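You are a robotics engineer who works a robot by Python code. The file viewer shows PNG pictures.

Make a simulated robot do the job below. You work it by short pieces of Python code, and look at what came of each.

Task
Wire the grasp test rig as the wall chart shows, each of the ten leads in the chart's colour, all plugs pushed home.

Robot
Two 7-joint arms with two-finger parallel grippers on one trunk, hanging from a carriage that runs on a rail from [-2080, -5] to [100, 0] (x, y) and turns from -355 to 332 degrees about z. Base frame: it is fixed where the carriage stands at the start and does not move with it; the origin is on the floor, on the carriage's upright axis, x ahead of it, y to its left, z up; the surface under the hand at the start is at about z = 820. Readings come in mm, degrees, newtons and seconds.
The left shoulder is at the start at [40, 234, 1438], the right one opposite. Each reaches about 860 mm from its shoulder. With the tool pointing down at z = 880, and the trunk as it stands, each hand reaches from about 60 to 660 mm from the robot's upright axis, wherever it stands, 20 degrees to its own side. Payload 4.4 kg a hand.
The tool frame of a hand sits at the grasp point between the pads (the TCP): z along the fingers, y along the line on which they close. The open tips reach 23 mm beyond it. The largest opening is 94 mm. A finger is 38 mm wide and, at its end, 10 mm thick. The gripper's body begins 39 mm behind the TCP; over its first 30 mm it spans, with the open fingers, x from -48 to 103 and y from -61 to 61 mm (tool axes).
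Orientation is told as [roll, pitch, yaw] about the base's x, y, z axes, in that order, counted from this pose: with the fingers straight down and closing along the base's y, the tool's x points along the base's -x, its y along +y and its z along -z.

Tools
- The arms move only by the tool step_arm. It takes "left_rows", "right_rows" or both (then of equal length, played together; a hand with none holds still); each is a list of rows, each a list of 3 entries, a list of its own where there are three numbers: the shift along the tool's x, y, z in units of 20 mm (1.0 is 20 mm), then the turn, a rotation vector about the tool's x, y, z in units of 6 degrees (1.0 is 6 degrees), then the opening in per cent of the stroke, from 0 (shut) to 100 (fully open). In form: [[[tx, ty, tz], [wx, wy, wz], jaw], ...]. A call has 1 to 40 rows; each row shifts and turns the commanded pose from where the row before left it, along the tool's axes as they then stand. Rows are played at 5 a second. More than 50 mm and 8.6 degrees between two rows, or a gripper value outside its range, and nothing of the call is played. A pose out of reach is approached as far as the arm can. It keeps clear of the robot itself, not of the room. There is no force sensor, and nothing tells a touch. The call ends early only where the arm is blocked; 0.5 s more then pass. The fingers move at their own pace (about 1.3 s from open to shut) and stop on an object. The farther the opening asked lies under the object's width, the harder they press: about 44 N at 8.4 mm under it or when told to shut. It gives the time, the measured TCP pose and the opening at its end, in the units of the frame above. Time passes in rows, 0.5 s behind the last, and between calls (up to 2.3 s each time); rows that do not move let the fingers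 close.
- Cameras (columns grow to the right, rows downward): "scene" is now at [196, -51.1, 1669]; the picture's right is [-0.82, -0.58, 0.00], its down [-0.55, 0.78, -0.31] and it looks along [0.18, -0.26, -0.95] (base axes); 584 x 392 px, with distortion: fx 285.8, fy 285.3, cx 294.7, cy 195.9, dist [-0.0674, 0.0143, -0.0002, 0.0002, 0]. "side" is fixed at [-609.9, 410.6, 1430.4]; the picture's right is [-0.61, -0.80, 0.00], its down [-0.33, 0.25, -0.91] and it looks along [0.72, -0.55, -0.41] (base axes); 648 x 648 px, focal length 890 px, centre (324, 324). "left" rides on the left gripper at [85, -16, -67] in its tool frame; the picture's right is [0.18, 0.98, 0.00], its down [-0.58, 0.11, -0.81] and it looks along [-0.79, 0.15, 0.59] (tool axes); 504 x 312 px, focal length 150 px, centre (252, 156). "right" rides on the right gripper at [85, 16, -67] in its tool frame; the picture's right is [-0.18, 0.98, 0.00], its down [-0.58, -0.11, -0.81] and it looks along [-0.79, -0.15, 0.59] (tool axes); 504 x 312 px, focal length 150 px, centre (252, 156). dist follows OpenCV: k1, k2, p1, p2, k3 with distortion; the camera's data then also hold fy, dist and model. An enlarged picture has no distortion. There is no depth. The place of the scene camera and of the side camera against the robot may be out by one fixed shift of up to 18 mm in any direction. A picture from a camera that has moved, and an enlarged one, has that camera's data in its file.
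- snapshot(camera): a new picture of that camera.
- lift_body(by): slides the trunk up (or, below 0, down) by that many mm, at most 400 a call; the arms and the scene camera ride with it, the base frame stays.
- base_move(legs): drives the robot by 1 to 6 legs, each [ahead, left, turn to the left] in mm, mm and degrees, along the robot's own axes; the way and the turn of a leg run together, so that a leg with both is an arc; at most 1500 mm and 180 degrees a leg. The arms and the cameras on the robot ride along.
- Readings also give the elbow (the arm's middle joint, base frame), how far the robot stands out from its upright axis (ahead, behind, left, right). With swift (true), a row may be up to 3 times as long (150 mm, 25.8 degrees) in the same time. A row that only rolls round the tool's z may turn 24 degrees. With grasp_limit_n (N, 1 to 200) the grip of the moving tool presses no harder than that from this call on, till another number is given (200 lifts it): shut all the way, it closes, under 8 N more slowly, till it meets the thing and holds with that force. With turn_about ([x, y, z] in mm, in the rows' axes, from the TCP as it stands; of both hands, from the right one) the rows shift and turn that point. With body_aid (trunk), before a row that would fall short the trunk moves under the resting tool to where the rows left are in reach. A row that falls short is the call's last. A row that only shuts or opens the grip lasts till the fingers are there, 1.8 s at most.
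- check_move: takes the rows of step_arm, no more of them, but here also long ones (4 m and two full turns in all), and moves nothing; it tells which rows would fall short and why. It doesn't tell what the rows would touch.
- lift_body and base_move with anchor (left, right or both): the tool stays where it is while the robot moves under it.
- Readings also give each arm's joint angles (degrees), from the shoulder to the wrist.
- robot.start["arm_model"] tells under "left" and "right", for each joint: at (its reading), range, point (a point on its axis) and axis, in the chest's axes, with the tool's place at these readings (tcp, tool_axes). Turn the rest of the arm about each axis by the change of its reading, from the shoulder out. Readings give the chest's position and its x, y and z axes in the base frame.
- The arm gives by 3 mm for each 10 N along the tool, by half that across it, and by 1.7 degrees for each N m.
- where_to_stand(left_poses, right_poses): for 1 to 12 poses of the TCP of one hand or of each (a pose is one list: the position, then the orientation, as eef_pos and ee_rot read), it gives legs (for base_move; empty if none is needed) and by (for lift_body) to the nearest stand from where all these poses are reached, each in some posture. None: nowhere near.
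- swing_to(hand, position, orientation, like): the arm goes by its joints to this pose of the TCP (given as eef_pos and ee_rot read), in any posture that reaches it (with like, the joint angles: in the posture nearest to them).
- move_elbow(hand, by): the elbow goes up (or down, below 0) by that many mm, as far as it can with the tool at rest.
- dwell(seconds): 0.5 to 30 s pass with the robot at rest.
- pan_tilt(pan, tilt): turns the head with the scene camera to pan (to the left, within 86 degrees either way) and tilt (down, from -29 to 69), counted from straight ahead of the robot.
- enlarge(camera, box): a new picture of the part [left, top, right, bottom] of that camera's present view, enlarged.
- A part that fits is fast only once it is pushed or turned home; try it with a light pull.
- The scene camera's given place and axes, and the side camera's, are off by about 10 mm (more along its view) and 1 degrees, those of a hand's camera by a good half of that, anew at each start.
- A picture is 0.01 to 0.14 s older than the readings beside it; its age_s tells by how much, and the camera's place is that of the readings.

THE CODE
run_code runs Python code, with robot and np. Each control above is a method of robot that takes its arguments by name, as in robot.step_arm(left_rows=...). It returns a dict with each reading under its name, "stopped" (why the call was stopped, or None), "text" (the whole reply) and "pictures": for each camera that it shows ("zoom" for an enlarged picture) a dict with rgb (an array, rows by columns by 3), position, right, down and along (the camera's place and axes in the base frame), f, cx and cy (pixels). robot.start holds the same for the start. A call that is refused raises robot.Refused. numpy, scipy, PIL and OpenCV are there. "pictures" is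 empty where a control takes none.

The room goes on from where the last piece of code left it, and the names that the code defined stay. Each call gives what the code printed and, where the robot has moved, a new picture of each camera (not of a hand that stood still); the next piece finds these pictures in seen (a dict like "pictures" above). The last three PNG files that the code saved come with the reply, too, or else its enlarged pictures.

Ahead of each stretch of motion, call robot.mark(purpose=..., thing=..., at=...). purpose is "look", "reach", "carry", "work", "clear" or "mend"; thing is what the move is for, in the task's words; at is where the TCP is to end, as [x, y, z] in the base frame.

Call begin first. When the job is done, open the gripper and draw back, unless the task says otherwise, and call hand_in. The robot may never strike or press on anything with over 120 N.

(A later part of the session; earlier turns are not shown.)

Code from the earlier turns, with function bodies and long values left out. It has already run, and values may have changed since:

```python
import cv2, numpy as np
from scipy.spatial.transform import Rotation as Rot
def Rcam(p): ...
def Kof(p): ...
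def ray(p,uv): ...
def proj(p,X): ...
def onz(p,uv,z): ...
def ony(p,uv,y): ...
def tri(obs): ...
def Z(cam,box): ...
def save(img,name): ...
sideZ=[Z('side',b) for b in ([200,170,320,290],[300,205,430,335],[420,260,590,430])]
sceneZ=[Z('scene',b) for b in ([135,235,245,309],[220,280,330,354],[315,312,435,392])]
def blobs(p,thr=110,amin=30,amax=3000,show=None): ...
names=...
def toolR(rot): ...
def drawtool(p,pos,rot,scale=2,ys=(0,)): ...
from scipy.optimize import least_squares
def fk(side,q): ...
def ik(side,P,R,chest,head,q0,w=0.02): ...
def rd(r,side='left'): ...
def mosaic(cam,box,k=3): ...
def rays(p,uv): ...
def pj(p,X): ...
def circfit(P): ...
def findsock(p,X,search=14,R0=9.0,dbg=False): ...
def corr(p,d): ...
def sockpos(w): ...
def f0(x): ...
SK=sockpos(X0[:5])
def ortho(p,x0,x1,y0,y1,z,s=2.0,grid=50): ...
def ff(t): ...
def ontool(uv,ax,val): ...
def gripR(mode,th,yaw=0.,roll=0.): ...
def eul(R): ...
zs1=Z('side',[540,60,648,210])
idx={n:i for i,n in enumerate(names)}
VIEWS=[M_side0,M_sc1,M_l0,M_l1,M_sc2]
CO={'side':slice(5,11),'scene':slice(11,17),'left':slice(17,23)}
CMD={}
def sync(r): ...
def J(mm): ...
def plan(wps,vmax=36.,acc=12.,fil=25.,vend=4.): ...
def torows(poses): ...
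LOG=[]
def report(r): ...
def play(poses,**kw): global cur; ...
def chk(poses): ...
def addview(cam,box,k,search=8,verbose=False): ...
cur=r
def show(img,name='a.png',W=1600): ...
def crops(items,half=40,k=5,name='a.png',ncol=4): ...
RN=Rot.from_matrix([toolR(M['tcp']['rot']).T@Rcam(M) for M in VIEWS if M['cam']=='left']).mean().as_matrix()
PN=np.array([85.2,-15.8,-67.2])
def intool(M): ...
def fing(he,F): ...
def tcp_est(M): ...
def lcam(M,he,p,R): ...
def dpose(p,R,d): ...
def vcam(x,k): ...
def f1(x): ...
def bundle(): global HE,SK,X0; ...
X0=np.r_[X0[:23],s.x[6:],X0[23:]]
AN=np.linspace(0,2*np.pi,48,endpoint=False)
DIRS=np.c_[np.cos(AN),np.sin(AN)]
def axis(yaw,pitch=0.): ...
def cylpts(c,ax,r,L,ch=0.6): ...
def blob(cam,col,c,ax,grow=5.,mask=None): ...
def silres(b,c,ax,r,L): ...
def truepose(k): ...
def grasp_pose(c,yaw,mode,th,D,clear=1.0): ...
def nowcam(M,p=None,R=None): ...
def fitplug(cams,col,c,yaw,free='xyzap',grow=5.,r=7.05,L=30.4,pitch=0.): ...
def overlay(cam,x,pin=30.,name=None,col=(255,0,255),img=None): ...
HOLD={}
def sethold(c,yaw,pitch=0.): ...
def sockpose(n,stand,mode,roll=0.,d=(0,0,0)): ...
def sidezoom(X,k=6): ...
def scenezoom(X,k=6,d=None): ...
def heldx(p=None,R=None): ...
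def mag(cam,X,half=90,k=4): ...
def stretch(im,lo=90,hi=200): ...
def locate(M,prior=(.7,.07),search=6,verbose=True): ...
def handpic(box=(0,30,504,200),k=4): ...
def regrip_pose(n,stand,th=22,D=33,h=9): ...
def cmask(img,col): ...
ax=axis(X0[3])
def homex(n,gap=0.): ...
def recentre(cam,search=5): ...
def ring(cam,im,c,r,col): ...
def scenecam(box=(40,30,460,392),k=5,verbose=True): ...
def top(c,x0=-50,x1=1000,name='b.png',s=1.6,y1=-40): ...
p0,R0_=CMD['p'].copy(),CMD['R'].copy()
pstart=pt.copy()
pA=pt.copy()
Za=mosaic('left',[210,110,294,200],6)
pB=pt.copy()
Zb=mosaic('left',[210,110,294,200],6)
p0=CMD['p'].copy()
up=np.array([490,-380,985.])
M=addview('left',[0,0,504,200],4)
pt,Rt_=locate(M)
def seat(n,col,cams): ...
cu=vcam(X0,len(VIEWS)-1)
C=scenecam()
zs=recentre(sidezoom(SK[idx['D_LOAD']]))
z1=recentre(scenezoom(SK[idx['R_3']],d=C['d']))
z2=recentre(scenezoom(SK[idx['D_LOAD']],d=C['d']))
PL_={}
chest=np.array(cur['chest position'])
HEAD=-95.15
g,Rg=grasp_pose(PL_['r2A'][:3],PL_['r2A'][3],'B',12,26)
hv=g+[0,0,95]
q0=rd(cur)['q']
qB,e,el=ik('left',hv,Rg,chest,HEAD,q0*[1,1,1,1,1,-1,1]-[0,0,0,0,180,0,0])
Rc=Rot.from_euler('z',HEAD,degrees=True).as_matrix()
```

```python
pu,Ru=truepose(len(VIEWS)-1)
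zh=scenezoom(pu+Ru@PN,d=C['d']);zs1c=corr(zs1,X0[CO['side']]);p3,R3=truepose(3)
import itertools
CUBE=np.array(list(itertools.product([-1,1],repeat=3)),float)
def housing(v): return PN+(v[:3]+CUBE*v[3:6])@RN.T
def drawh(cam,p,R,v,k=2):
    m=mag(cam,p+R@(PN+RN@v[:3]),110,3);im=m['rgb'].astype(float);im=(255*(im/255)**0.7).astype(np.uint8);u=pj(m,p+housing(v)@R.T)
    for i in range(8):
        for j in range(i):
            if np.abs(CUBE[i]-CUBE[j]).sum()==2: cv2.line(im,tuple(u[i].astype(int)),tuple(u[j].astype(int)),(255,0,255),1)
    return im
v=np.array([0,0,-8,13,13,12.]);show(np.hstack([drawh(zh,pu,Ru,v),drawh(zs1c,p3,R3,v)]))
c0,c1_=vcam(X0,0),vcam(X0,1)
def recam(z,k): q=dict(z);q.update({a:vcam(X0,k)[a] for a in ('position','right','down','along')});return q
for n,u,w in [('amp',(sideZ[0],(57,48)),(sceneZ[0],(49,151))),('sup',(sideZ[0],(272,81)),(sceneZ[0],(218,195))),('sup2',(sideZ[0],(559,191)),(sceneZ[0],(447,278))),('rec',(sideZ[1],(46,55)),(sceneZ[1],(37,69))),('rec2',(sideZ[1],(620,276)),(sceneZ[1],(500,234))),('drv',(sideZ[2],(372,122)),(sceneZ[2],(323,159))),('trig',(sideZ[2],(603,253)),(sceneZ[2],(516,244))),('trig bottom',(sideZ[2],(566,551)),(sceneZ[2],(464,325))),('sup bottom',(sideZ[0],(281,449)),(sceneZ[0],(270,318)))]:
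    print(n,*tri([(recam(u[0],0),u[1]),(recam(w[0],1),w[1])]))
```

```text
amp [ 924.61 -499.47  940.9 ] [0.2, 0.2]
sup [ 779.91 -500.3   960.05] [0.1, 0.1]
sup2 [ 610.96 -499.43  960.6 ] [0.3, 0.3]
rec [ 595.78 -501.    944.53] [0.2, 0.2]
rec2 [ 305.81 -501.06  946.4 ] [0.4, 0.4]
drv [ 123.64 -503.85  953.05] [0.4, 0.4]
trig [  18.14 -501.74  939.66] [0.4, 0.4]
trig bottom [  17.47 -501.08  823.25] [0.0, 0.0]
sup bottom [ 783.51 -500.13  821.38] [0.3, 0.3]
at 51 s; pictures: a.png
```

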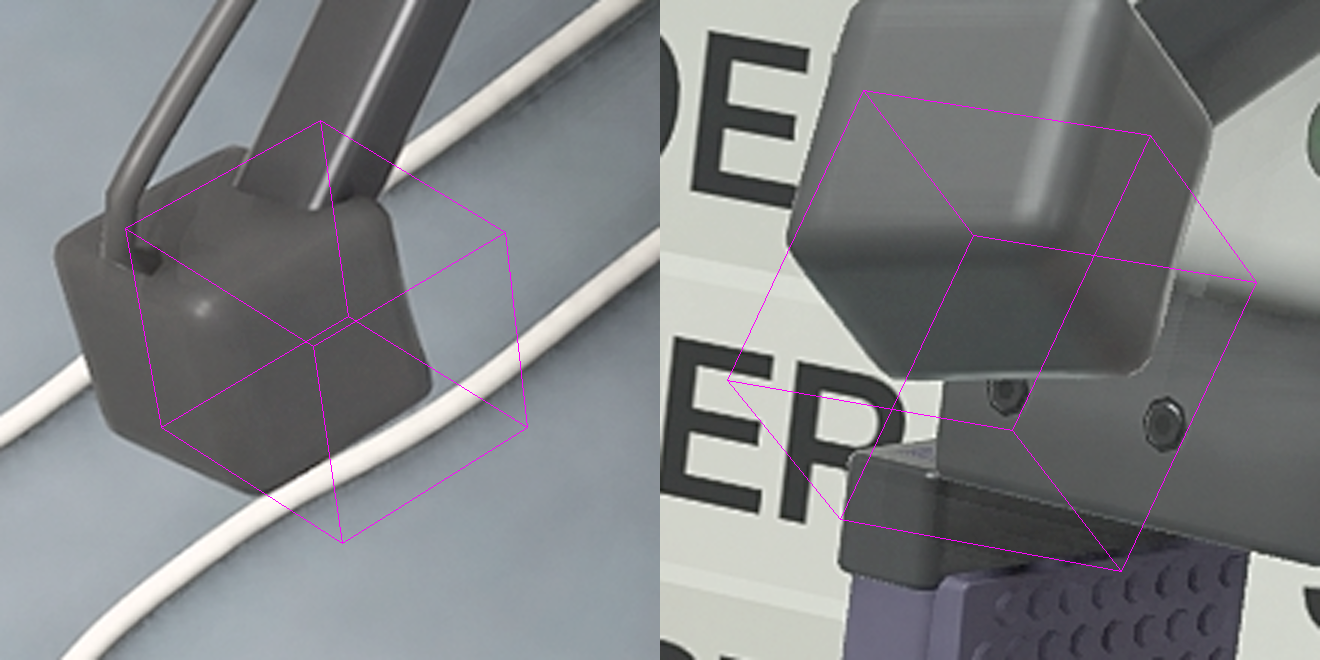

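```python
o1=np.array([(55,245),(235,145),(385,200),(432,387),(255,495),(108,430)]);o2=np.array([(787,240),(890,378),(1145,373),(1213,128)])-[660,0]
m1=mag(zh,pu+Ru@(PN+RN@v[:3]),110,3);m2=mag(zs1c,p3+R3@(PN+RN@v[:3]),110,3)
def fh(w):
    H=PN+(w[:3]+CUBE*w[3:6])@RN.T;r1=((pj(m1,pu+H@Ru.T)@DIRS.T).max(0)-(o1@DIRS.T).max(0))/8
    u=pj(m2,p3+w[6:9]+H@R3.T);r2=[np.min(np.linalg.norm(u-a,axis=1))/8 for a in o2]
    return np.r_[r1/3,r2,w[6:9]/2,(w[:2]-HE[:2])/2]
s=least_squares(fh,np.array([-1,-2,-22,11,11,11,0,0,0.]));print(s.x,np.abs(s.fun).max());HB=housing(s.x[:6]+[0,0,0,.7,.7,.7]);print(HB)
for th in (8,10,12,15,18):
    R=gripR('B',th);t=np.radians(th);W=HB@R.T;h=1+23*np.cos(t)+19*np.sin(t)-7
    print(th,'lowest over plug axis',round(W[:,2].min()+h,1),'front of TCP',round(-W[:,1].min(),1),'at height over bench',round(W[np.argmin(W[:,1]),2]+h+7,1),'lateral',W[:,0].min().round(),W[:,0].max().round())
```

```text
[  1.24   5.68 -16.35  10.43  11.32  10.65  -2.1   -2.19   2.43] 4.444688663680546
[[109.   -30.31 -78.51]
 [ 91.03 -26.95 -65.06]
 [ 95.01 -27.68 -97.87]
 [ 77.04 -24.32 -84.42]
 [113.1   -8.43 -78.5 ]
 [ 95.13  -5.07 -65.05]
 [ 99.11  -5.8  -97.86]
 [ 81.13  -2.44 -84.41]]
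8 lowest over plug axis 96.5 front of TCP 101.1 at height over bench 119.9 lateral 2.0 30.0
10 lowest over plug axis 99.8 front of TCP 97.8 at height over bench 123.9 lateral 2.0 30.0
12 lowest over plug axis 103.0 front of TCP 94.3 at height over bench 127.7 lateral 2.0 30.0
15 lowest over plug axis 107.5 front of TCP 88.9 at height over bench 133.2 lateral 2.0 30.0
18 lowest over plug axis 111.8 front of TCP 83.3 at height over bench 138.4 lateral 2.0 30.0
at 51 s; pictures: none, as the robot has not moved
```

```python
robot.mark(purpose='reach',thing='red lead, first plug',at=hv.round().tolist())
r=robot.swing_to(hand='left',position=hv.tolist(),orientation=eul(Rg).tolist(),like=qB.tolist());cur=r
CMD['p'],CMD['R']=hv.copy(),Rg.copy();report(r)
M=handpic((0,0,504,200),4);show(M['rgb'])
```

```text
t 55.4 stop None cmd [ 524.86 -342.28  943.75] meas-cmd [ 0.94 -1.02 -0.45] fk-cmd [-0.66 -0.32  0.16] dR [-0.01  0.1  -0.02] gap 23.1 
   q [  35.9   98.5  -68.5  132.4 -119.    54.6   56.7] elbow [ 702.6  -87.4 1263.8] chest z 1236.4
at 55 s; pictures: scene, left, side, a.png
```

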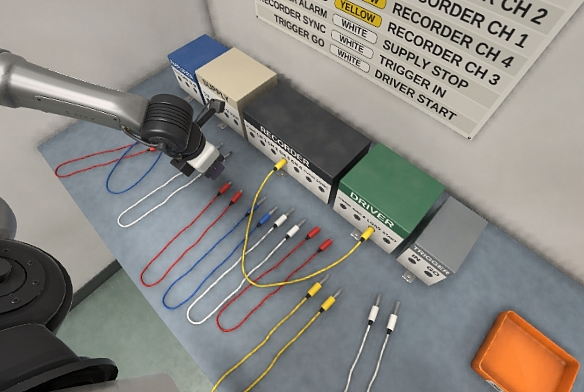

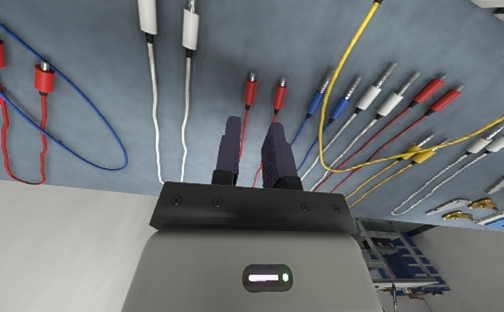

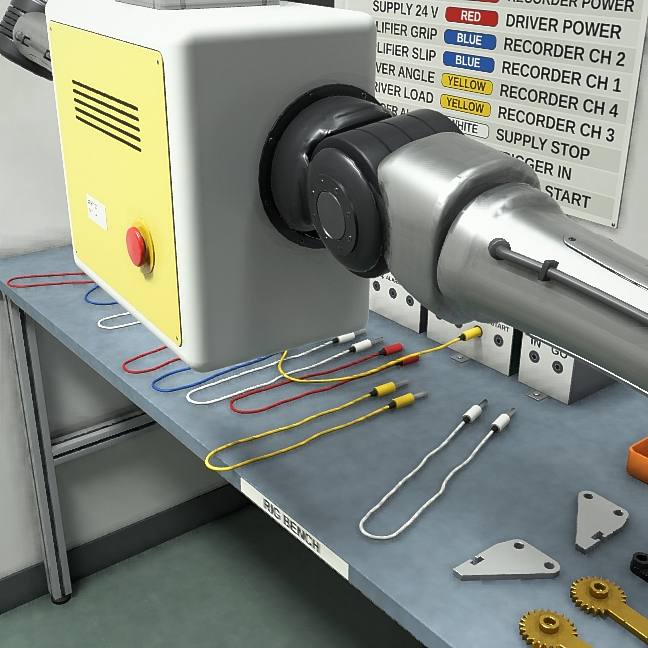

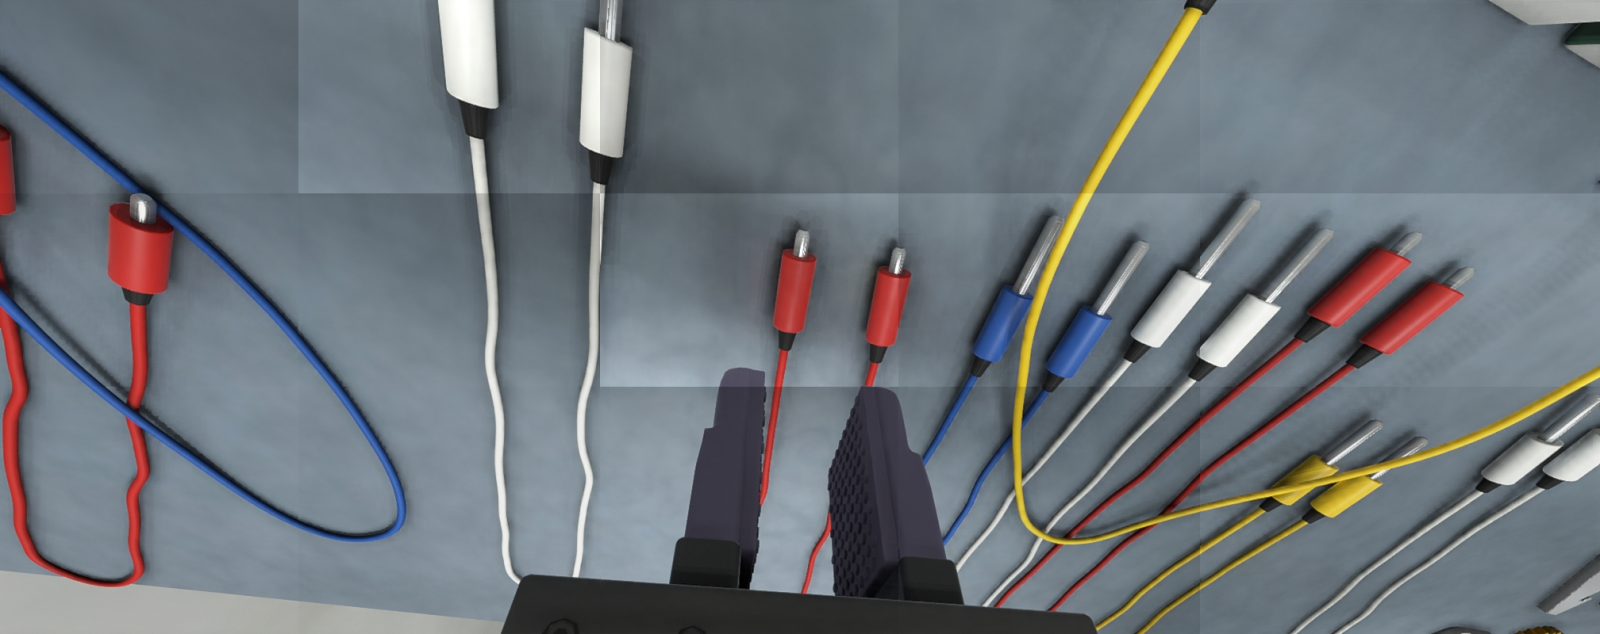

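```python
def est(M):
    "mean of the TCP reading, the camera's reading and the joints"
    p,R=tcp_est(M);return (2*p+LOG[-1][3])/3,R
pe,Re=est(M);print(pe-CMD['p']);cb=nowcam(M,pe,Re);COL=dict(r='red',b='blue',w='white',y='yellow')
for nm in ['r2A','r2B','b2B','w2A','w2B','r3A','r3B','r1B']:
    x,e=fitplug([cb],COL[nm[0]],PL_[nm][:3],PL_[nm][3],'xya');x2,e2=fitplug([cb,C],COL[nm[0]],PL_[nm][:3],PL_[nm][3],'xyzap');print(nm,x-PL_[nm],e,x2,e2)
x,e=fitplug([cb],'red',PL_['r2A'][:3],PL_['r2A'][3],'xya');m=mag(cb,x[:3],90,4);overlay(m,x,pin=9.5,name='a.png')
```

```text
[-0.35 -0.59  0.13]
r2A [-1.1  -0.08  0.    0.58  0.  ] [0.25] [ 525.18 -353.28  829.24    5.39   -0.37] [0.32, 0.33]
r2B [-0.86  0.05  0.    0.62  0.  ] [0.24] [ 484.27 -357.65  829.08   10.17    0.05] [0.22, 0.24]
b2B [-0.23  0.25  0.    0.61  0.  ] [0.54] [ 390.52 -365.17  828.08    3.29    1.02] [0.4, 0.46]
w2A [-1.67  0.75  0.    4.95  0.  ] [2.08] [ 359.64 -389.89  829.68    3.07   -5.31] [2.28, 0.76]
w2B [-0.83 -0.25  0.    3.94  0.  ] [2.02] [ 320.2  -389.98  828.61    1.2    -1.62] [1.45, 0.55]
r3A [0.88 0.28 0.   0.5  0.  ] [0.35] [ 282.86 -419.55  827.73   -4.98   -0.74] [0.34, 0.15]
r3B [1.27 0.51 0.   0.23 0.  ] [0.47] [ 242.72 -416.18  827.52   -4.73   -1.07] [0.5, 0.23]
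r1B [-3.22 -0.57  0.    0.08  0.  ] [0.58] [ 770.29 -302.26  824.91  -26.87   -2.04] [0.47, 2.38]
at 55 s; pictures: a.png
```

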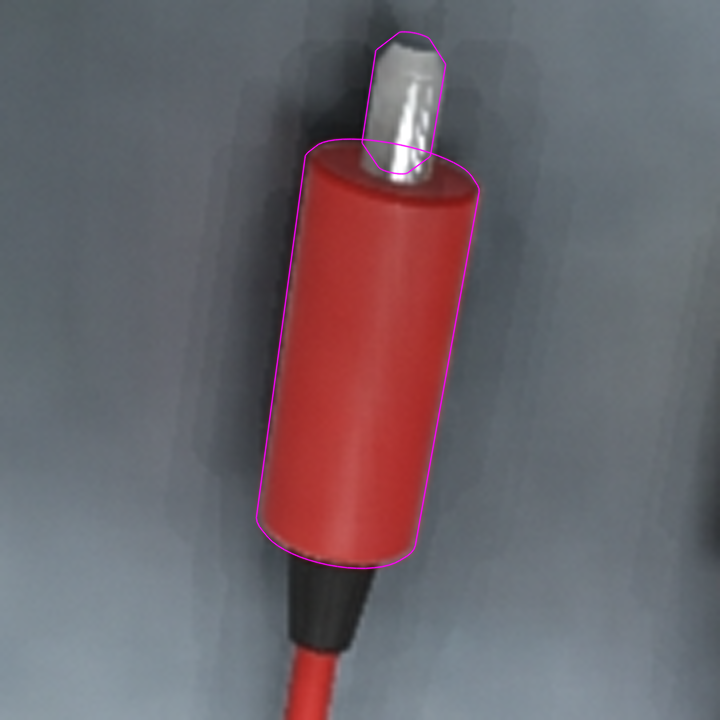

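```python
M['est']=(pe,Re);M['obs']={};VIEWS.append(M);MB0=M
X0=np.r_[X0,np.zeros(6)]
for nm,c,yw in [('b1A',(848,-391),22),('b1B',(810,-405),22)]: PL_[nm]=fitplug([vcam(X0,1)],'blue',np.r_[c,828.3],yw,'xya',grow=8)[0]
LM=['r2A','r3A','r3B','y2A','y2B','b2B','r1A','r1B','b1A','b1B'];LO=[]
for k,V in enumerate(VIEWS):
    c=vcam(X0,k);got=[]
    for j,nm in enumerate(LM):
        x=PL_[nm];u=pj(c,cylpts(x[:3],axis(x[3]),9,36));H,W=V['rgb'].shape[:2]
        if ((x[:3]-c['position'])@c['along'])<20 or u.min()<2 or u[:,0].max()>W-2 or u[:,1].max()>H-2: continue
        y,e=fitplug([c],COL[nm[0]],x[:3],x[3],'xya',r=6.95,L=30.2)
        if y is not None and e[0]<0.55 and np.linalg.norm(y[:2]-x[:2])<5 and abs(y[3]-x[3])<3:
            LO.append((k,j,pj(c,y[:3])[0],c['f']/((y[:3]-c['position'])@c['along'])));got.append(nm)
    print(k,V['cam'],got)
def f2(z):
    x=z[:len(X0)];Lp=z[len(X0):].reshape(-1,3);cams=[vcam(x,k) for k in range(len(VIEWS))];S=sockpos(x[:5]);res=[]
    for k,V in enumerate(VIEWS):
        ii=list(V['obs'])
        if ii: res+=list(((pj(cams[k],S[ii])-np.array([V['obs'][i] for i in ii]))/0.25).ravel())
        d=x[35+6*k:41+6*k];sg={'side':(.01,.001),'scene':(1.,.1),'left':(.5,.06)}[V['cam']];res+=list(d[:3]/sg[0])+list(d[3:]/sg[1])
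    res+=list(x[5:8]/13)+list(x[8:11]/.8)+list(x[11:14]/[13,13,20])+list(x[14:17]/.8)+list(x[17:20]/[4,4,8])+list(x[20:23]/.5)+[(x[4]-1)/0.003]+fing(x[17:23],x[23:35])
    for k,j,u,px in LO: res+=list((pj(cams[k],Lp[j])[0]-u)/(px*0.2))
    return np.array(res)
s=least_squares(f2,np.r_[X0,np.array([PL_[n][:3] for n in LM]).ravel()],loss='soft_l1',f_scale=1.5,x_scale='jac')
sd_=np.sqrt(np.diag(np.linalg.inv(s.jac.T@s.jac)));xx=s.x[:len(X0)]
print('row',xx[:5],sd_[:5]);[print(c,xx[CO[c]],sd_[CO[c]]) for c in CO];print(xx[35:].reshape(-1,6));print(s.x[len(X0):].reshape(-1,3));print(np.round(s.fun[-2*len(LO):]*.2,1))
```

```text
0 side ['r2A', 'r3A', 'r3B', 'y2A', 'y2B', 'b2B', 'b1A', 'b1B']
1 scene ['r2A', 'r3A', 'r3B', 'b2B', 'r1A', 'r1B', 'b1A', 'b1B']
2 left ['r2A', 'b1A', 'b1B']
3 left []
4 scene ['r2A', 'r1A', 'r1B', 'b1A', 'b1B']
5 left ['r1A', 'r1B', 'b1A', 'b1B']
6 left ['r2A', 'r1B', 'b1A', 'b1B']
7 scene ['r3A', 'r3B', 'b2B', 'r1A', 'r1B']
8 left ['r3A', 'r3B']
9 left ['r2A', 'r1A']
10 left []
11 left ['r3A', 'b1A', 'b1B']
12 left ['r2A', 'r3A', 'r3B', 'b2B', 'r1B']
code50:24: RuntimeWarning: invalid value encountered in sqrt
  sd_=np.sqrt(np.diag(np.linalg.inv(s.jac.T@s.jac)));xx=s.x[:len(X0)]
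row [ 902.24 -498.42  870.7     0.1     1.  ] [0.55 0.54 0.84 0.05 0.  ]
side [-4.08 10.02  7.67  0.17  0.82  0.06] [1.49 1.62 1.24 0.06 0.06 0.07]
scene [-1.81  3.03 25.84 -0.06  0.2   1.33] [1.03 1.1  1.19 0.09 0.08 0.08]
left [ -1.02  -2.16 -12.08   0.04   0.27   0.44] [0.12 0.64 0.55 0.06 0.05 0.04]
[[-0.    0.    0.    0.    0.    0.  ]
 [ 1.54 -0.12 -2.86 -0.05  0.03  0.01]
 [-0.12  0.21  0.36 -0.02 -0.1  -0.01]
 [ 0.07  0.38 -0.2   0.03 -0.05 -0.01]
 [-0.44 -0.06  0.72  0.02 -0.02  0.  ]
 [-0.32  0.3  -0.17  0.02  0.02 -0.02]
 [-0.18 -0.37  0.26 -0.   -0.01  0.  ]
 [-0.73  0.21  0.83  0.03 -0.01 -0.  ]
 [ 0.4  -1.09 -0.69  0.02 -0.04  0.03]
 [ 0.82 -0.1  -0.09  0.01  0.    0.04]
 [-0.2   0.46  0.38 -0.    0.04 -0.  ]
 [-0.64 -0.27 -0.36 -0.   -0.02 -0.01]
 [ 0.38 -0.13  0.63  0.   -0.05  0.  ]]
[[  525.27  -353.25   827.85]
 [  282.55  -419.64   827.64]
 [  242.58  -416.12   827.62]
 [  914.57  -989.27   296.7 ]
 [  922.26 -1066.35   232.59]
 [  390.25  -365.35   827.74]
 [  803.42  -322.52   828.46]
 [  768.57  -303.97   827.64]
 [  845.    -390.71   827.72]
 [  806.94  -403.85   827.75]]
[-0.1 -0.  -0.   0.1  0.1  0.1 -0.   0.  -0.   0.  -0.  -0.1  0.1  0.   0.1 -0.1 -0.   0.1 -0.  -0.  -0.1  0.  -0.  -0.  -0.1  0.  -0.1  0.   0.1 -0.1  0.1 -0.1  0.1 -0.1  0.2
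  0.1  0.  -0.   0.1  0.1 -0.1  0.   0.1  0.1 -0.1  0.1 -0.1 -0.1 -0.2  0.1 -0.   0.   0.   0.1  0.2 -0.1  0.   0.2  0.  -0.   0.1 -0.  -0.  -0.1  0.1 -0.   0.   0.  -0.1  0.2
  0.   0.   0.1 -0.   0.   0.1  0.   0.1 -0.1  0.1  0.1  0.  -0.   0.  -0.   0.  -0.   0.1 -0.1  0.  -0.   0.   0.   0.   0.1 -0.2 -0.1  0.1]
at 55 s; pictures: none, as the robot has not moved
```

```python
X0=xx.copy();SK=sockpos(X0[:5]);HE=X0[17:23];ZB=820.7;ZP=827.7;ax=axis(X0[3])
CMD['p'],CMD['R']=truepose(12)
x=np.r_[525.27,-353.25,ZP,5.8]
g,Rg=grasp_pose(x[:3],x[3],'B',12,26)
robot.mark(purpose='reach',thing='red lead, first plug',at=g.round().tolist())
play(plan([(g+[0,0,25],Rg,J(25),20),(g,Rg,J(25),9)],vend=3))
def zoompic(box=(210,84,294,188)):
    M=mosaic('left',list(box),6);M['tcp']=rd(cur);return M
Za=zoompic();c1=nowcam(Za);print(fitplug([c1],'red',x[:3],x[3],r=6.95,L=30.2),fitplug([c1],'red',x[:3],x[3],'xyza',r=6.95,L=30.2))
play([(g,Rg,0.)])
Zb=zoompic();c2=nowcam(Zb)
show(np.hstack([overlay(c1,np.r_[x,0],9.5),overlay(c2,np.r_[x,0],9.5),Zb['rgb']]))
```

```text
t 57.5 stop None cmd [ 524.16 -342.31  848.15] meas-cmd [-0.46  2.21 -0.75] fk-cmd [-1.09  1.71 -1.03] dR [-0.2  -0.02 -0.2 ] gap 24.6 
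   q [  29.3   88.9  -74.6  123.6 -133.6   48.2   63.7] elbow [ 695.  -118.3 1210.6] chest z 1236.4
["left joints allow a turn about the tool's z of: [230.0, -100.0]"]
(array([ 526.77, -356.9 ,  832.76,    7.79,    7.46]), [0.17]) (array([ 526.06, -355.14,  829.25,    6.87,    0.  ]), [0.25])
t 58.4 stop None cmd [ 524.16 -342.31  848.15] meas-cmd [-0.66  2.11 -0.85] fk-cmd [-0.91  1.29 -0.6 ] dR [-0.2  -0.02 -0.2 ] gap 12.1 
   q [  29.3   88.9  -74.5  123.6 -133.6   48.3   63.7] elbow [ 697.8 -118.2 1207.1] chest z 1236.4
["left joints allow a turn about the tool's z of: [230.0, -100.0]"]
at 58 s; pictures: scene, left, side, a.png
```

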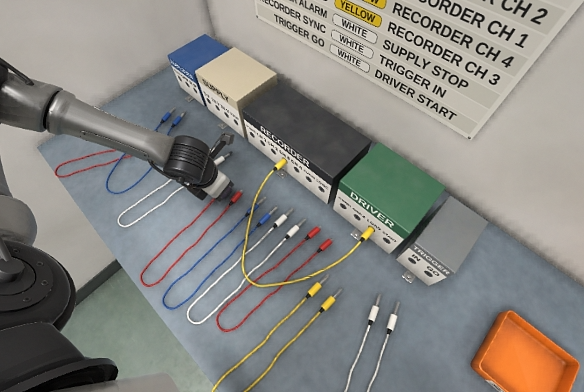

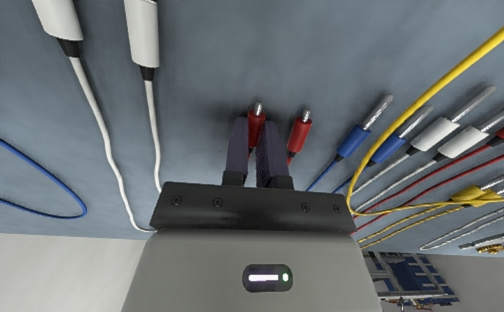

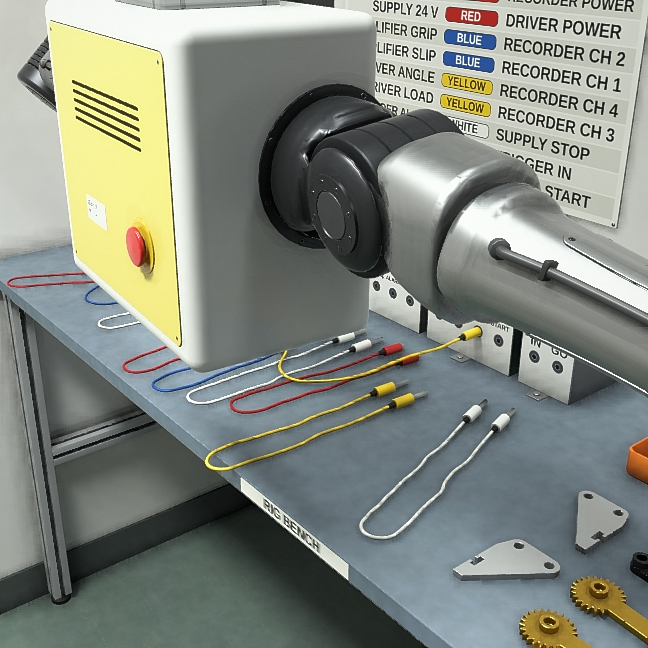

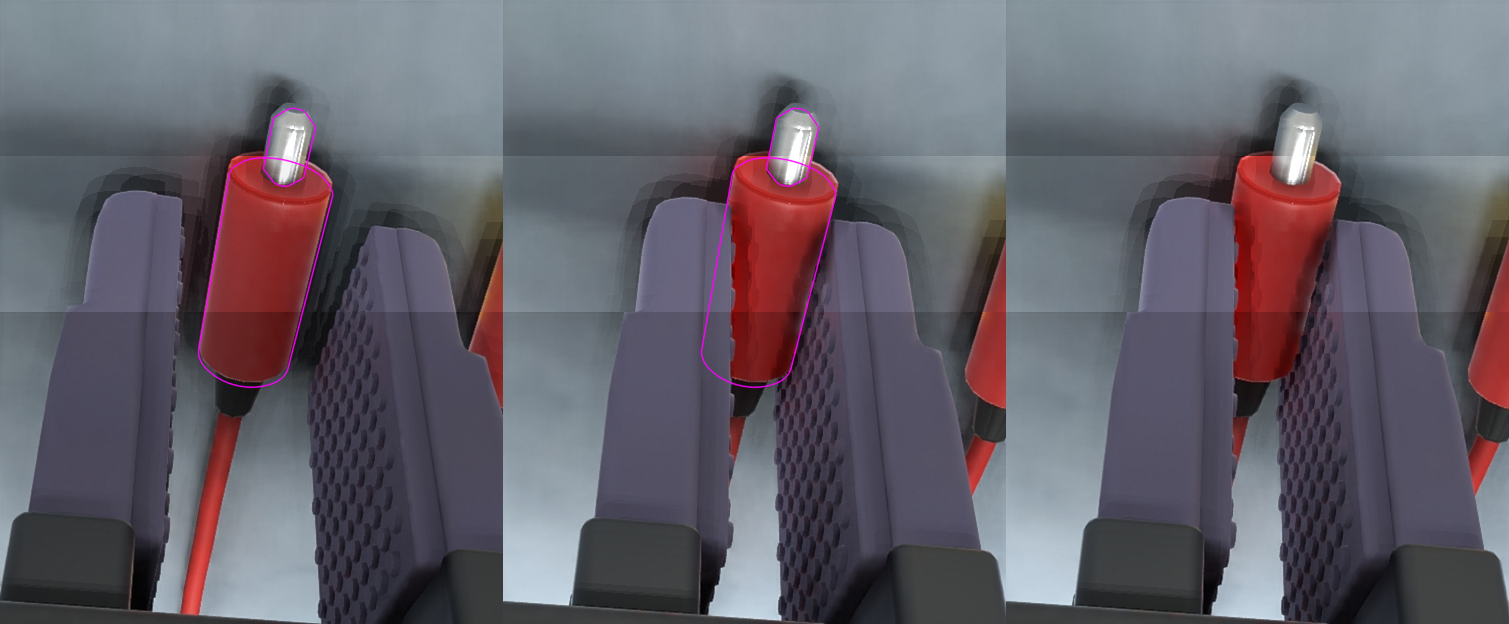

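```python
sethold((526.06,-355.0,828.8),5.8);print(HOLD)
def carry(n,via=(),stand=58,roll=0.,lift=55,thing=None):
    p1,R1=sockpose(n,stand,'B',roll);g,Rg=CMD['p'].copy(),CMD['R'].copy();CMD['jaw']=0.
    W=[(g+[0,0,lift],Rg,0,16)]+[(np.array(v,float),R1,0) for v in via]+[(p1-ax*28+[0,0,0],R1,0),(p1,R1,0,8)]
    ps=plan(W,fil=22,vend=3);robot.mark(purpose='carry',thing=thing,at=p1.round().tolist());play(ps)
carry('S_12',via=[(640,-365,925)],thing='red lead, first plug, to SUPPLY 12 V')
M=handpic((0,0,504,150),4);show(M['rgb'])
Zc=zoompic();show(np.hstack([overlay(nowcam(Zc),heldx(),9.5),Zc['rgb']]),'b.png')
```

```text
{'c': array([ 8.52,  0.  , 21.59]), 'a': array([0.98, 0.  , 0.21])}
t 61.8 stop None cmd [ 716.91 -412.73  890.05] meas-cmd [ 0.39  0.53 -0.15] fk-cmd [-1.9  -0.01 -0.35] dR [-0.1   0.1   0.18] gap 12.1 
   q [ 31.4  92.9 -66.6  91.  -88.4  42.7   3.8] elbow [ 696.7 -109.2 1233.5] chest z 1236.4
["left joints allow a turn about the tool's z of: [170.0, -160.0]"]
at 62 s; pictures: scene, left, side, a.png, b.png
```

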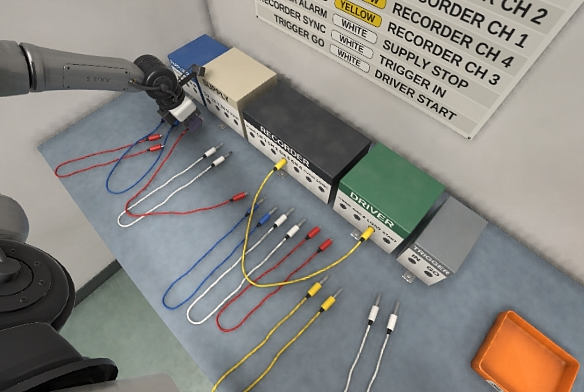

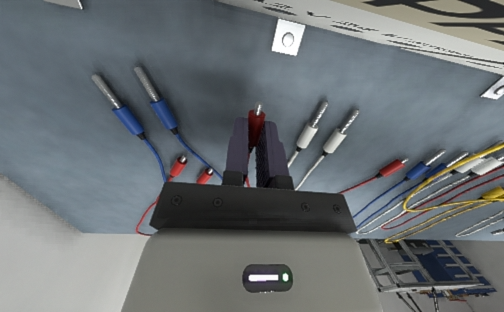

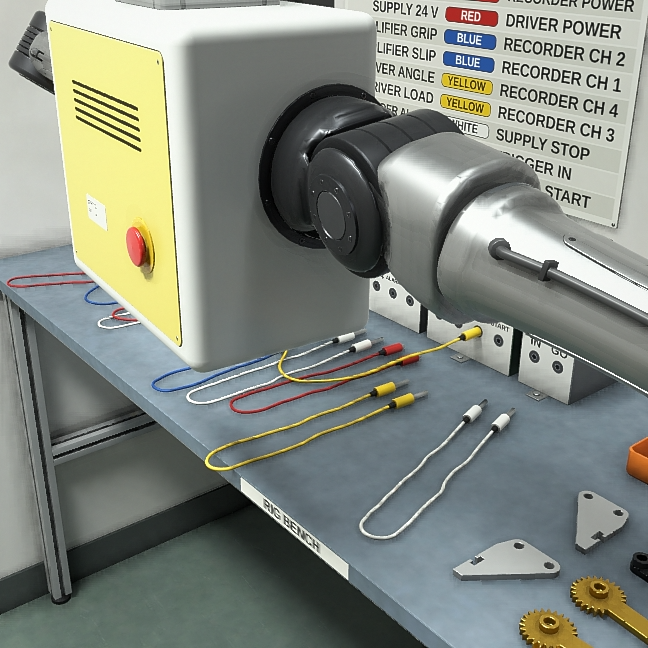

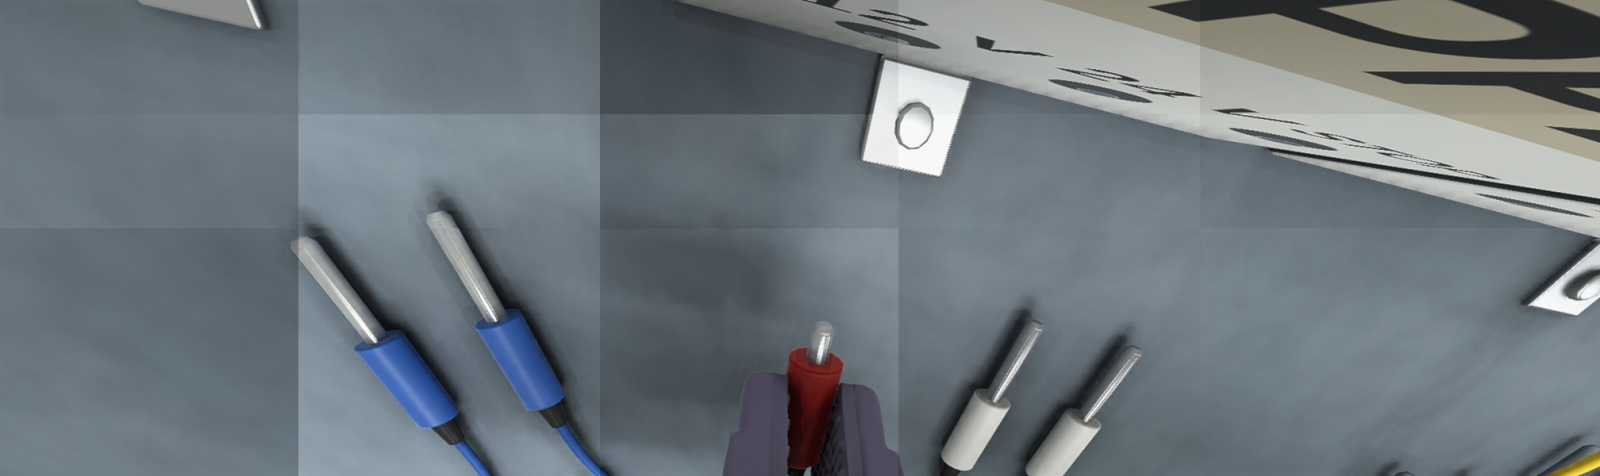

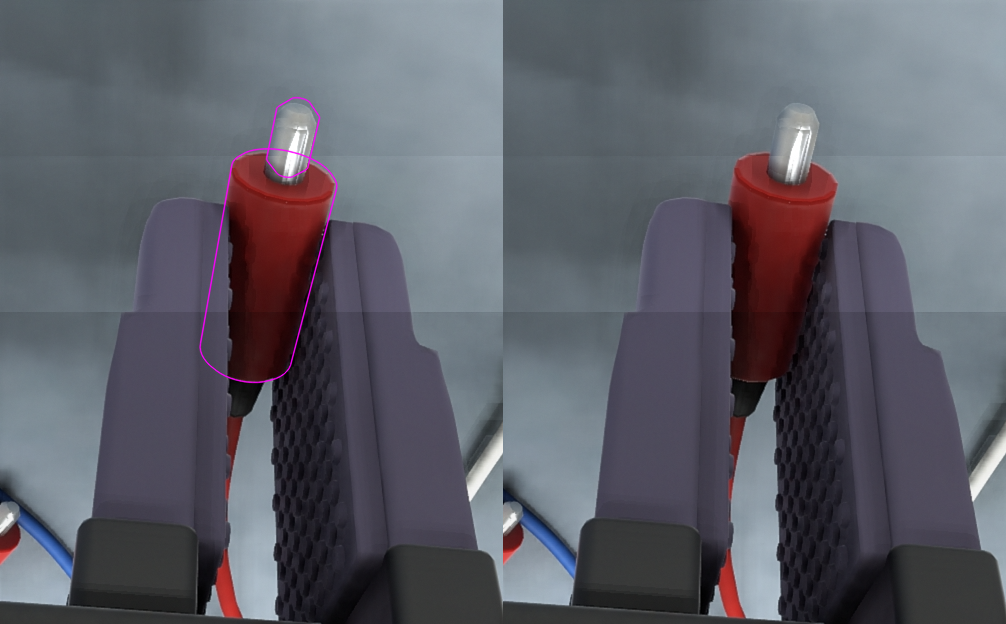

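```python
RING=np.c_[DIRS[:,0],0*AN,DIRS[:,1]]*9.0
USED={'D_LOAD':'yellow','R_3':'yellow'}
def ringobs(c,i):
    u=pj(c,SK[i]+RING);H,W=c['rgb'].shape[:2]
    if ((SK[i]-c['position'])@c['along'])<20 or u.min()<3 or u[:,0].max()>W-3 or u[:,1].max()>H-3: return None
    A=cv2.contourArea(u.astype(np.float32))
    if A<120: return None
    l,t=np.maximum(u.min(0)-25,0).astype(int);r_,b=np.minimum(u.max(0)+25,[W,H]).astype(int)
    g=cv2.cvtColor(c['rgb'][t:b,l:r_],cv2.COLOR_RGB2GRAY);g=cv2.resize(g,None,fx=2,fy=2,interpolation=cv2.INTER_LINEAR)
    hp=(u@DIRS.T).max(0);best=None;hi=np.percentile(g,90)
    for fr in (.62,.68,.74):
        cs,_=cv2.findContours((g<hi*fr).astype(np.uint8),cv2.RETR_LIST,cv2.CHAIN_APPROX_NONE)
        for k in cs:
            if len(k)<40: continue
            P=(k[:,0]+.5)/2+[l,t];h=(P@DIRS.T).max(0)+.25;sh=np.linalg.lstsq(DIRS,h-hp,rcond=None)[0];e=np.sqrt(np.mean((h-hp-DIRS@sh)**2))
            if np.linalg.norm(sh)<22 and (best is None or e<best[0]) and cv2.contourArea(k)>0.8*cv2.contourArea(cv2.convexHull(k)): best=(e,h,sh)
    if best and best[0]<2.2: return best[1]
def locB(M,verbose=True,img=None):
    p,R=est(M);d=np.zeros(6);obs={}
    for it in range(2):
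        c=lcam(M,HE,*dpose(p,R,d));obs={i:h for i in range(20) if names[i] not in USED for h in [ringobs(c,i)] if h is not None}
        PB=[]
        for n,col in USED.items():
            x=homex(n,-.2);u=pj(c,cylpts(x[:3],ax,8,34))
            if col!='white' and ((x[:3]-c['position'])@c['along'])>20 and u.min()>3 and u[:,0].max()<M['rgb'].shape[1]-3 and u[:,1].max()<M['rgb'].shape[0]-3:
                b=blob(c,col,x[:3],ax,2.5)
                if b is not None and np.median(np.abs(silres(b,x[:3],ax,6.95,30.2)))<1.2: PB.append((b,x[:3],n))
        def f(d):
            c=lcam(M,HE,*dpose(p,R,d));r=[d[:3]/.5,d[3:]/.06]
            for i,h in obs.items():
                e=(pj(c,SK[i]+RING)@DIRS.T).max(0)-h;r.append(np.linalg.lstsq(DIRS,e,rcond=None)[0]/.6)
            for b,x,n in PB:
                e=(pj(c,cylpts(x,ax,6.95,30.2))@DIRS.T).max(0)-b['h'];r.append(np.linalg.lstsq(DIRS,e,rcond=None)[0]/b['px']/.5)
            return np.concatenate(r)
        s=least_squares(f,d,loss='soft_l1',f_scale=1.5);d=s.x
    p2,R2=dpose(p,R,d)
    if verbose: print('locB',[names[i] for i in obs],[b[2] for b in PB],'true-cmd',p2-CMD['p'],np.degrees(Rot.from_matrix(R2@CMD['R'].T).as_rotvec()),'true-read',d[:3],'+-',np.sqrt(np.diag(np.linalg.inv(s.jac.T@s.jac)))[:3],'res',s.fun[6:].round(1))
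    if img:
        c=lcam(M,HE,p2,R2);o=M['rgb'].copy()
        for i in range(20):
            if ((SK[i]-c['position'])@c['along'])>20 and abs(SK[i][0]-p2[0])<260: ring(c,o,SK[i],9,(255,0,255) if i in obs else (0,255,0))
        show(o,img,1700)
    return p2,R2
M=handpic((170,0,504,90),6);pt,Rt_=locB(M,img='a.png')
C=scenecam();zz=recentre(scenezoom(SK[idx['S_12']]+[0,40,0],d=C['d']));m=mag(zz,heldx()[:3]+ax*20,60,6);show(np.hstack([m['rgb'],overlay(m,heldx(pt,Rt_),9.5)]),'b.png')
```

```text
locB ['S_12', 'S_24', 'S_STOP', 'R_PWR'] [] true-cmd [-0.17  0.32 -0.17] [-0.02  0.13  0.09] true-read [ 0.31 -0.59 -0.14] +- [0.07 0.04 0.17] res [ 0.4 -0.2 -1.3 -0.4  1.   0.4 -0.3  0.2]
scene 16 [-0.45 -0.1   0.79 -0.01 -0.04  0.01]
recentre 5 [-0.07 -0.12]
at 62 s; pictures: a.png, b.png
```

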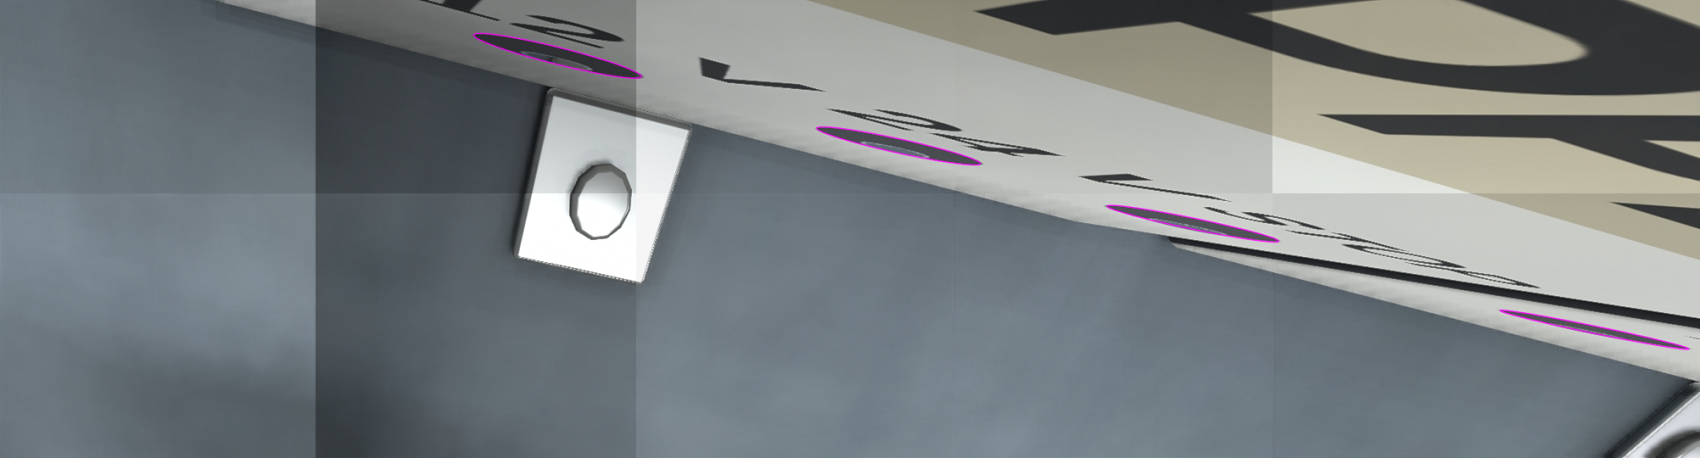

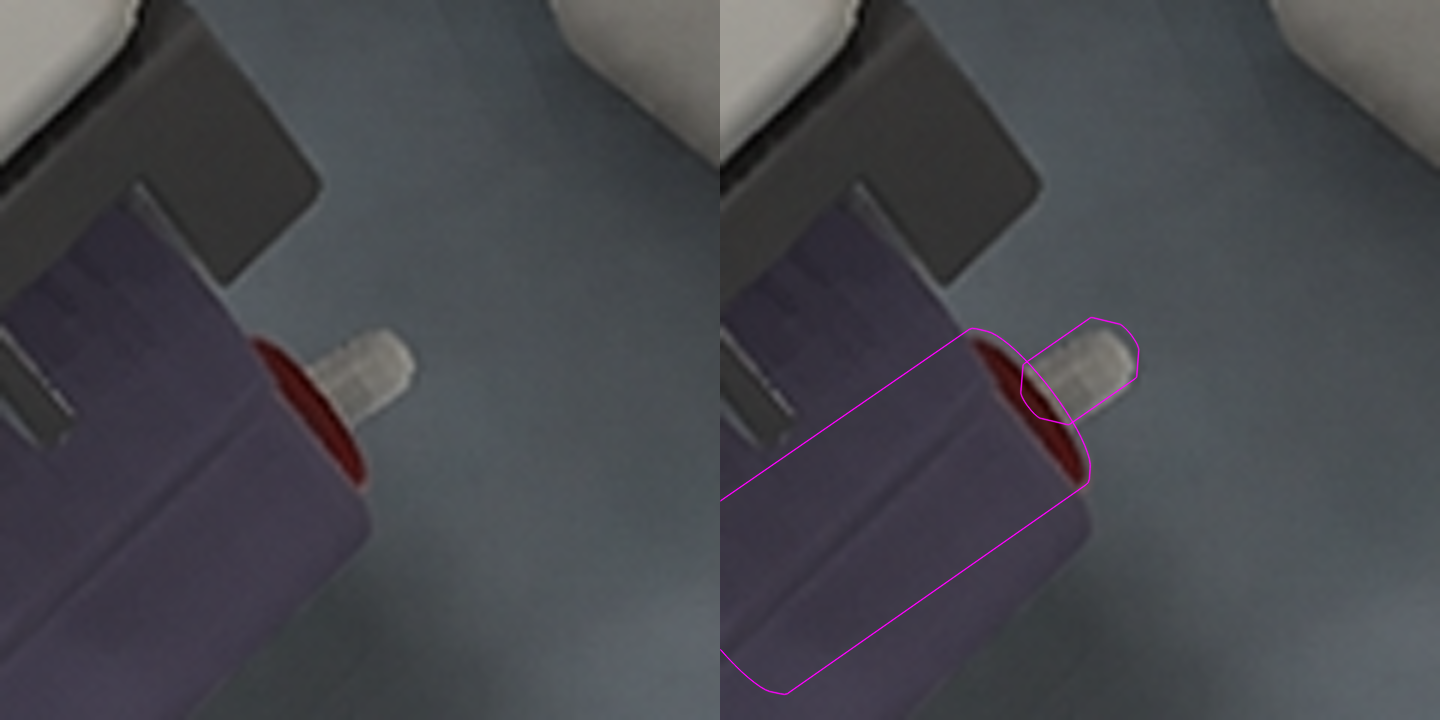

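```python
HOLD['c']=HOLD['c']+CMD['R'].T@np.array([0,0.45,-0.45]);CMD['p'],CMD['R']=pt.copy(),Rt_.copy()
def dev():
    t=rd(cur);pc=np.array(robot.snapshot(camera='left')['pictures']['left']['position'])-toolR(t['rot'])@PN
    return (t['pos']+pc+LOG[-1][3])/3+[0.2,0,0]-CMD['p']
def enter(n,pin,roll=0.,depth=6.5,thing=None):
    pa,R1=sockpose(n,pin+12,'B',roll);pm,_=sockpose(n,pin+3,'B',roll);pb,_=sockpose(n,pin-depth,'B',roll)
    robot.mark(purpose='work',thing=thing,at=sockpose(n,0,'B',roll)[0].round().tolist())
    play(plan([(pa,R1,0,14),(pm,R1,0,6),(pb,R1,0,3)],fil=4,vend=2.5,acc=6));d=dev();print('give',d);return d
enter('S_12',9.5,thing='red plug into SUPPLY 12 V')
def lookseat(n,pin,name='a.png'):
    if SK[idx[n]][0]>400: z=recentre(scenezoom(SK[idx[n]]+[0,10,0],d=C['d']));m=mag(z,SK[idx[n]]+[0,10,10],75,4)
    else: z=recentre(sidezoom(SK[idx[n]]+[0,10,0]));m=mag(z,SK[idx[n]]+[0,10,0],100,3)
    o=overlay(m,heldx(CMD['p']+dev()),pin);ring(m,o,SK[idx[n]],9,(0,255,0));show(np.hstack([m['rgb'],o]),name)
lookseat('S_12',9.5)
```

```text
t 64.0 stop None cmd [ 717.   -468.18  890.5 ] meas-cmd [ 0.2   2.88 -1.3 ] fk-cmd [-0.64  2.09 -0.62] dR [-0.1  -0.2  -0.06] gap 12.1 
   q [ 35.4  84.9 -61.9  82.2 -91.4  51.2   1.8] elbow [ 691.3 -140.7 1194.7] chest z 1236.1
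["left joints allow a turn about the tool's z of: [170.0, -170.0]"]
give [ 0.03  2.89 -0.38]
recentre 4 [-0.08 -0.67]
at 64 s; pictures: scene, left, side, a.png
```

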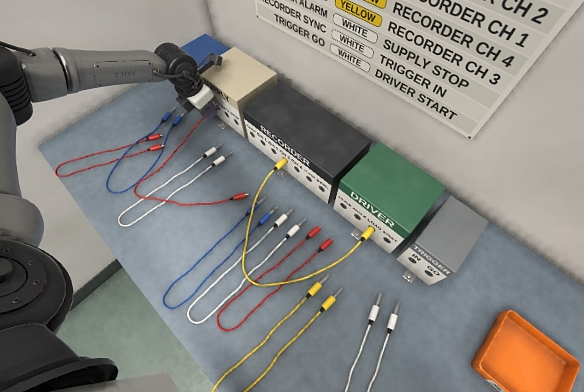

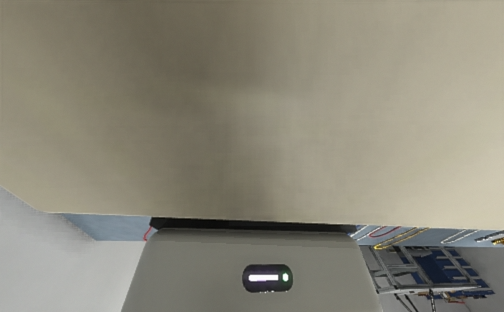

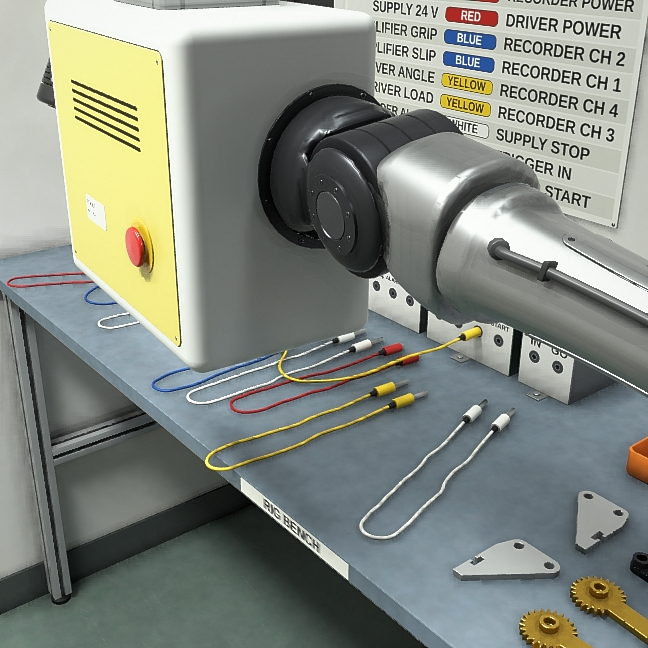

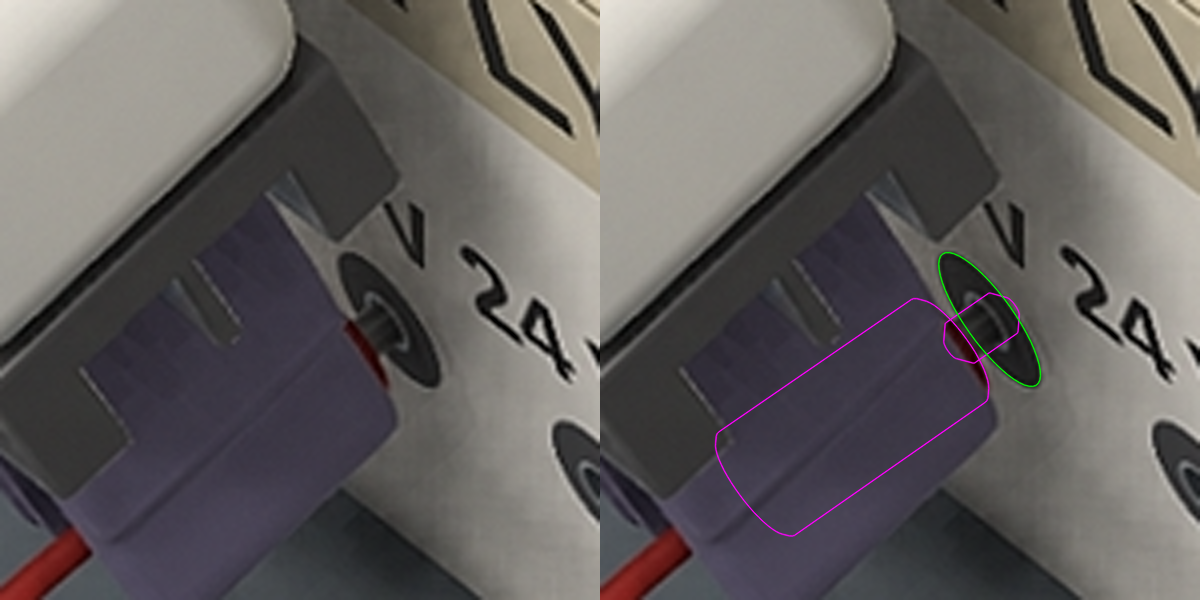

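```python
def press(n,roll=0.,over=7.):
    pb,R1=sockpose(n,-over,'B',roll);play(plan([(pb,R1,0,5)],vend=2.5,acc=6));d=dev();print('give',d,'=> gap',round(d[1]-over,2));return d
d=press('S_12');lookseat('S_12',9.5)
```

```text
t 64.9 stop None cmd [ 717.02 -478.18  890.5 ] meas-cmd [-0.62  6.78  0.8 ] fk-cmd [-1.63  6.37  1.43] dR [ 0.6  -0.2  -0.16] gap 12.1 
   q [ 39.9  83.5 -65.7  80.3 -91.3  52.4   1.1] elbow [ 687.5 -150.4 1193. ] chest z 1240.9
["left joints allow a turn about the tool's z of: [170.0, -170.0]"]
give [-0.54  6.86  0.95] => gap -0.14
recentre 3 [-0.18 -0.31]
at 65 s; pictures: scene, left, side, a.png
```

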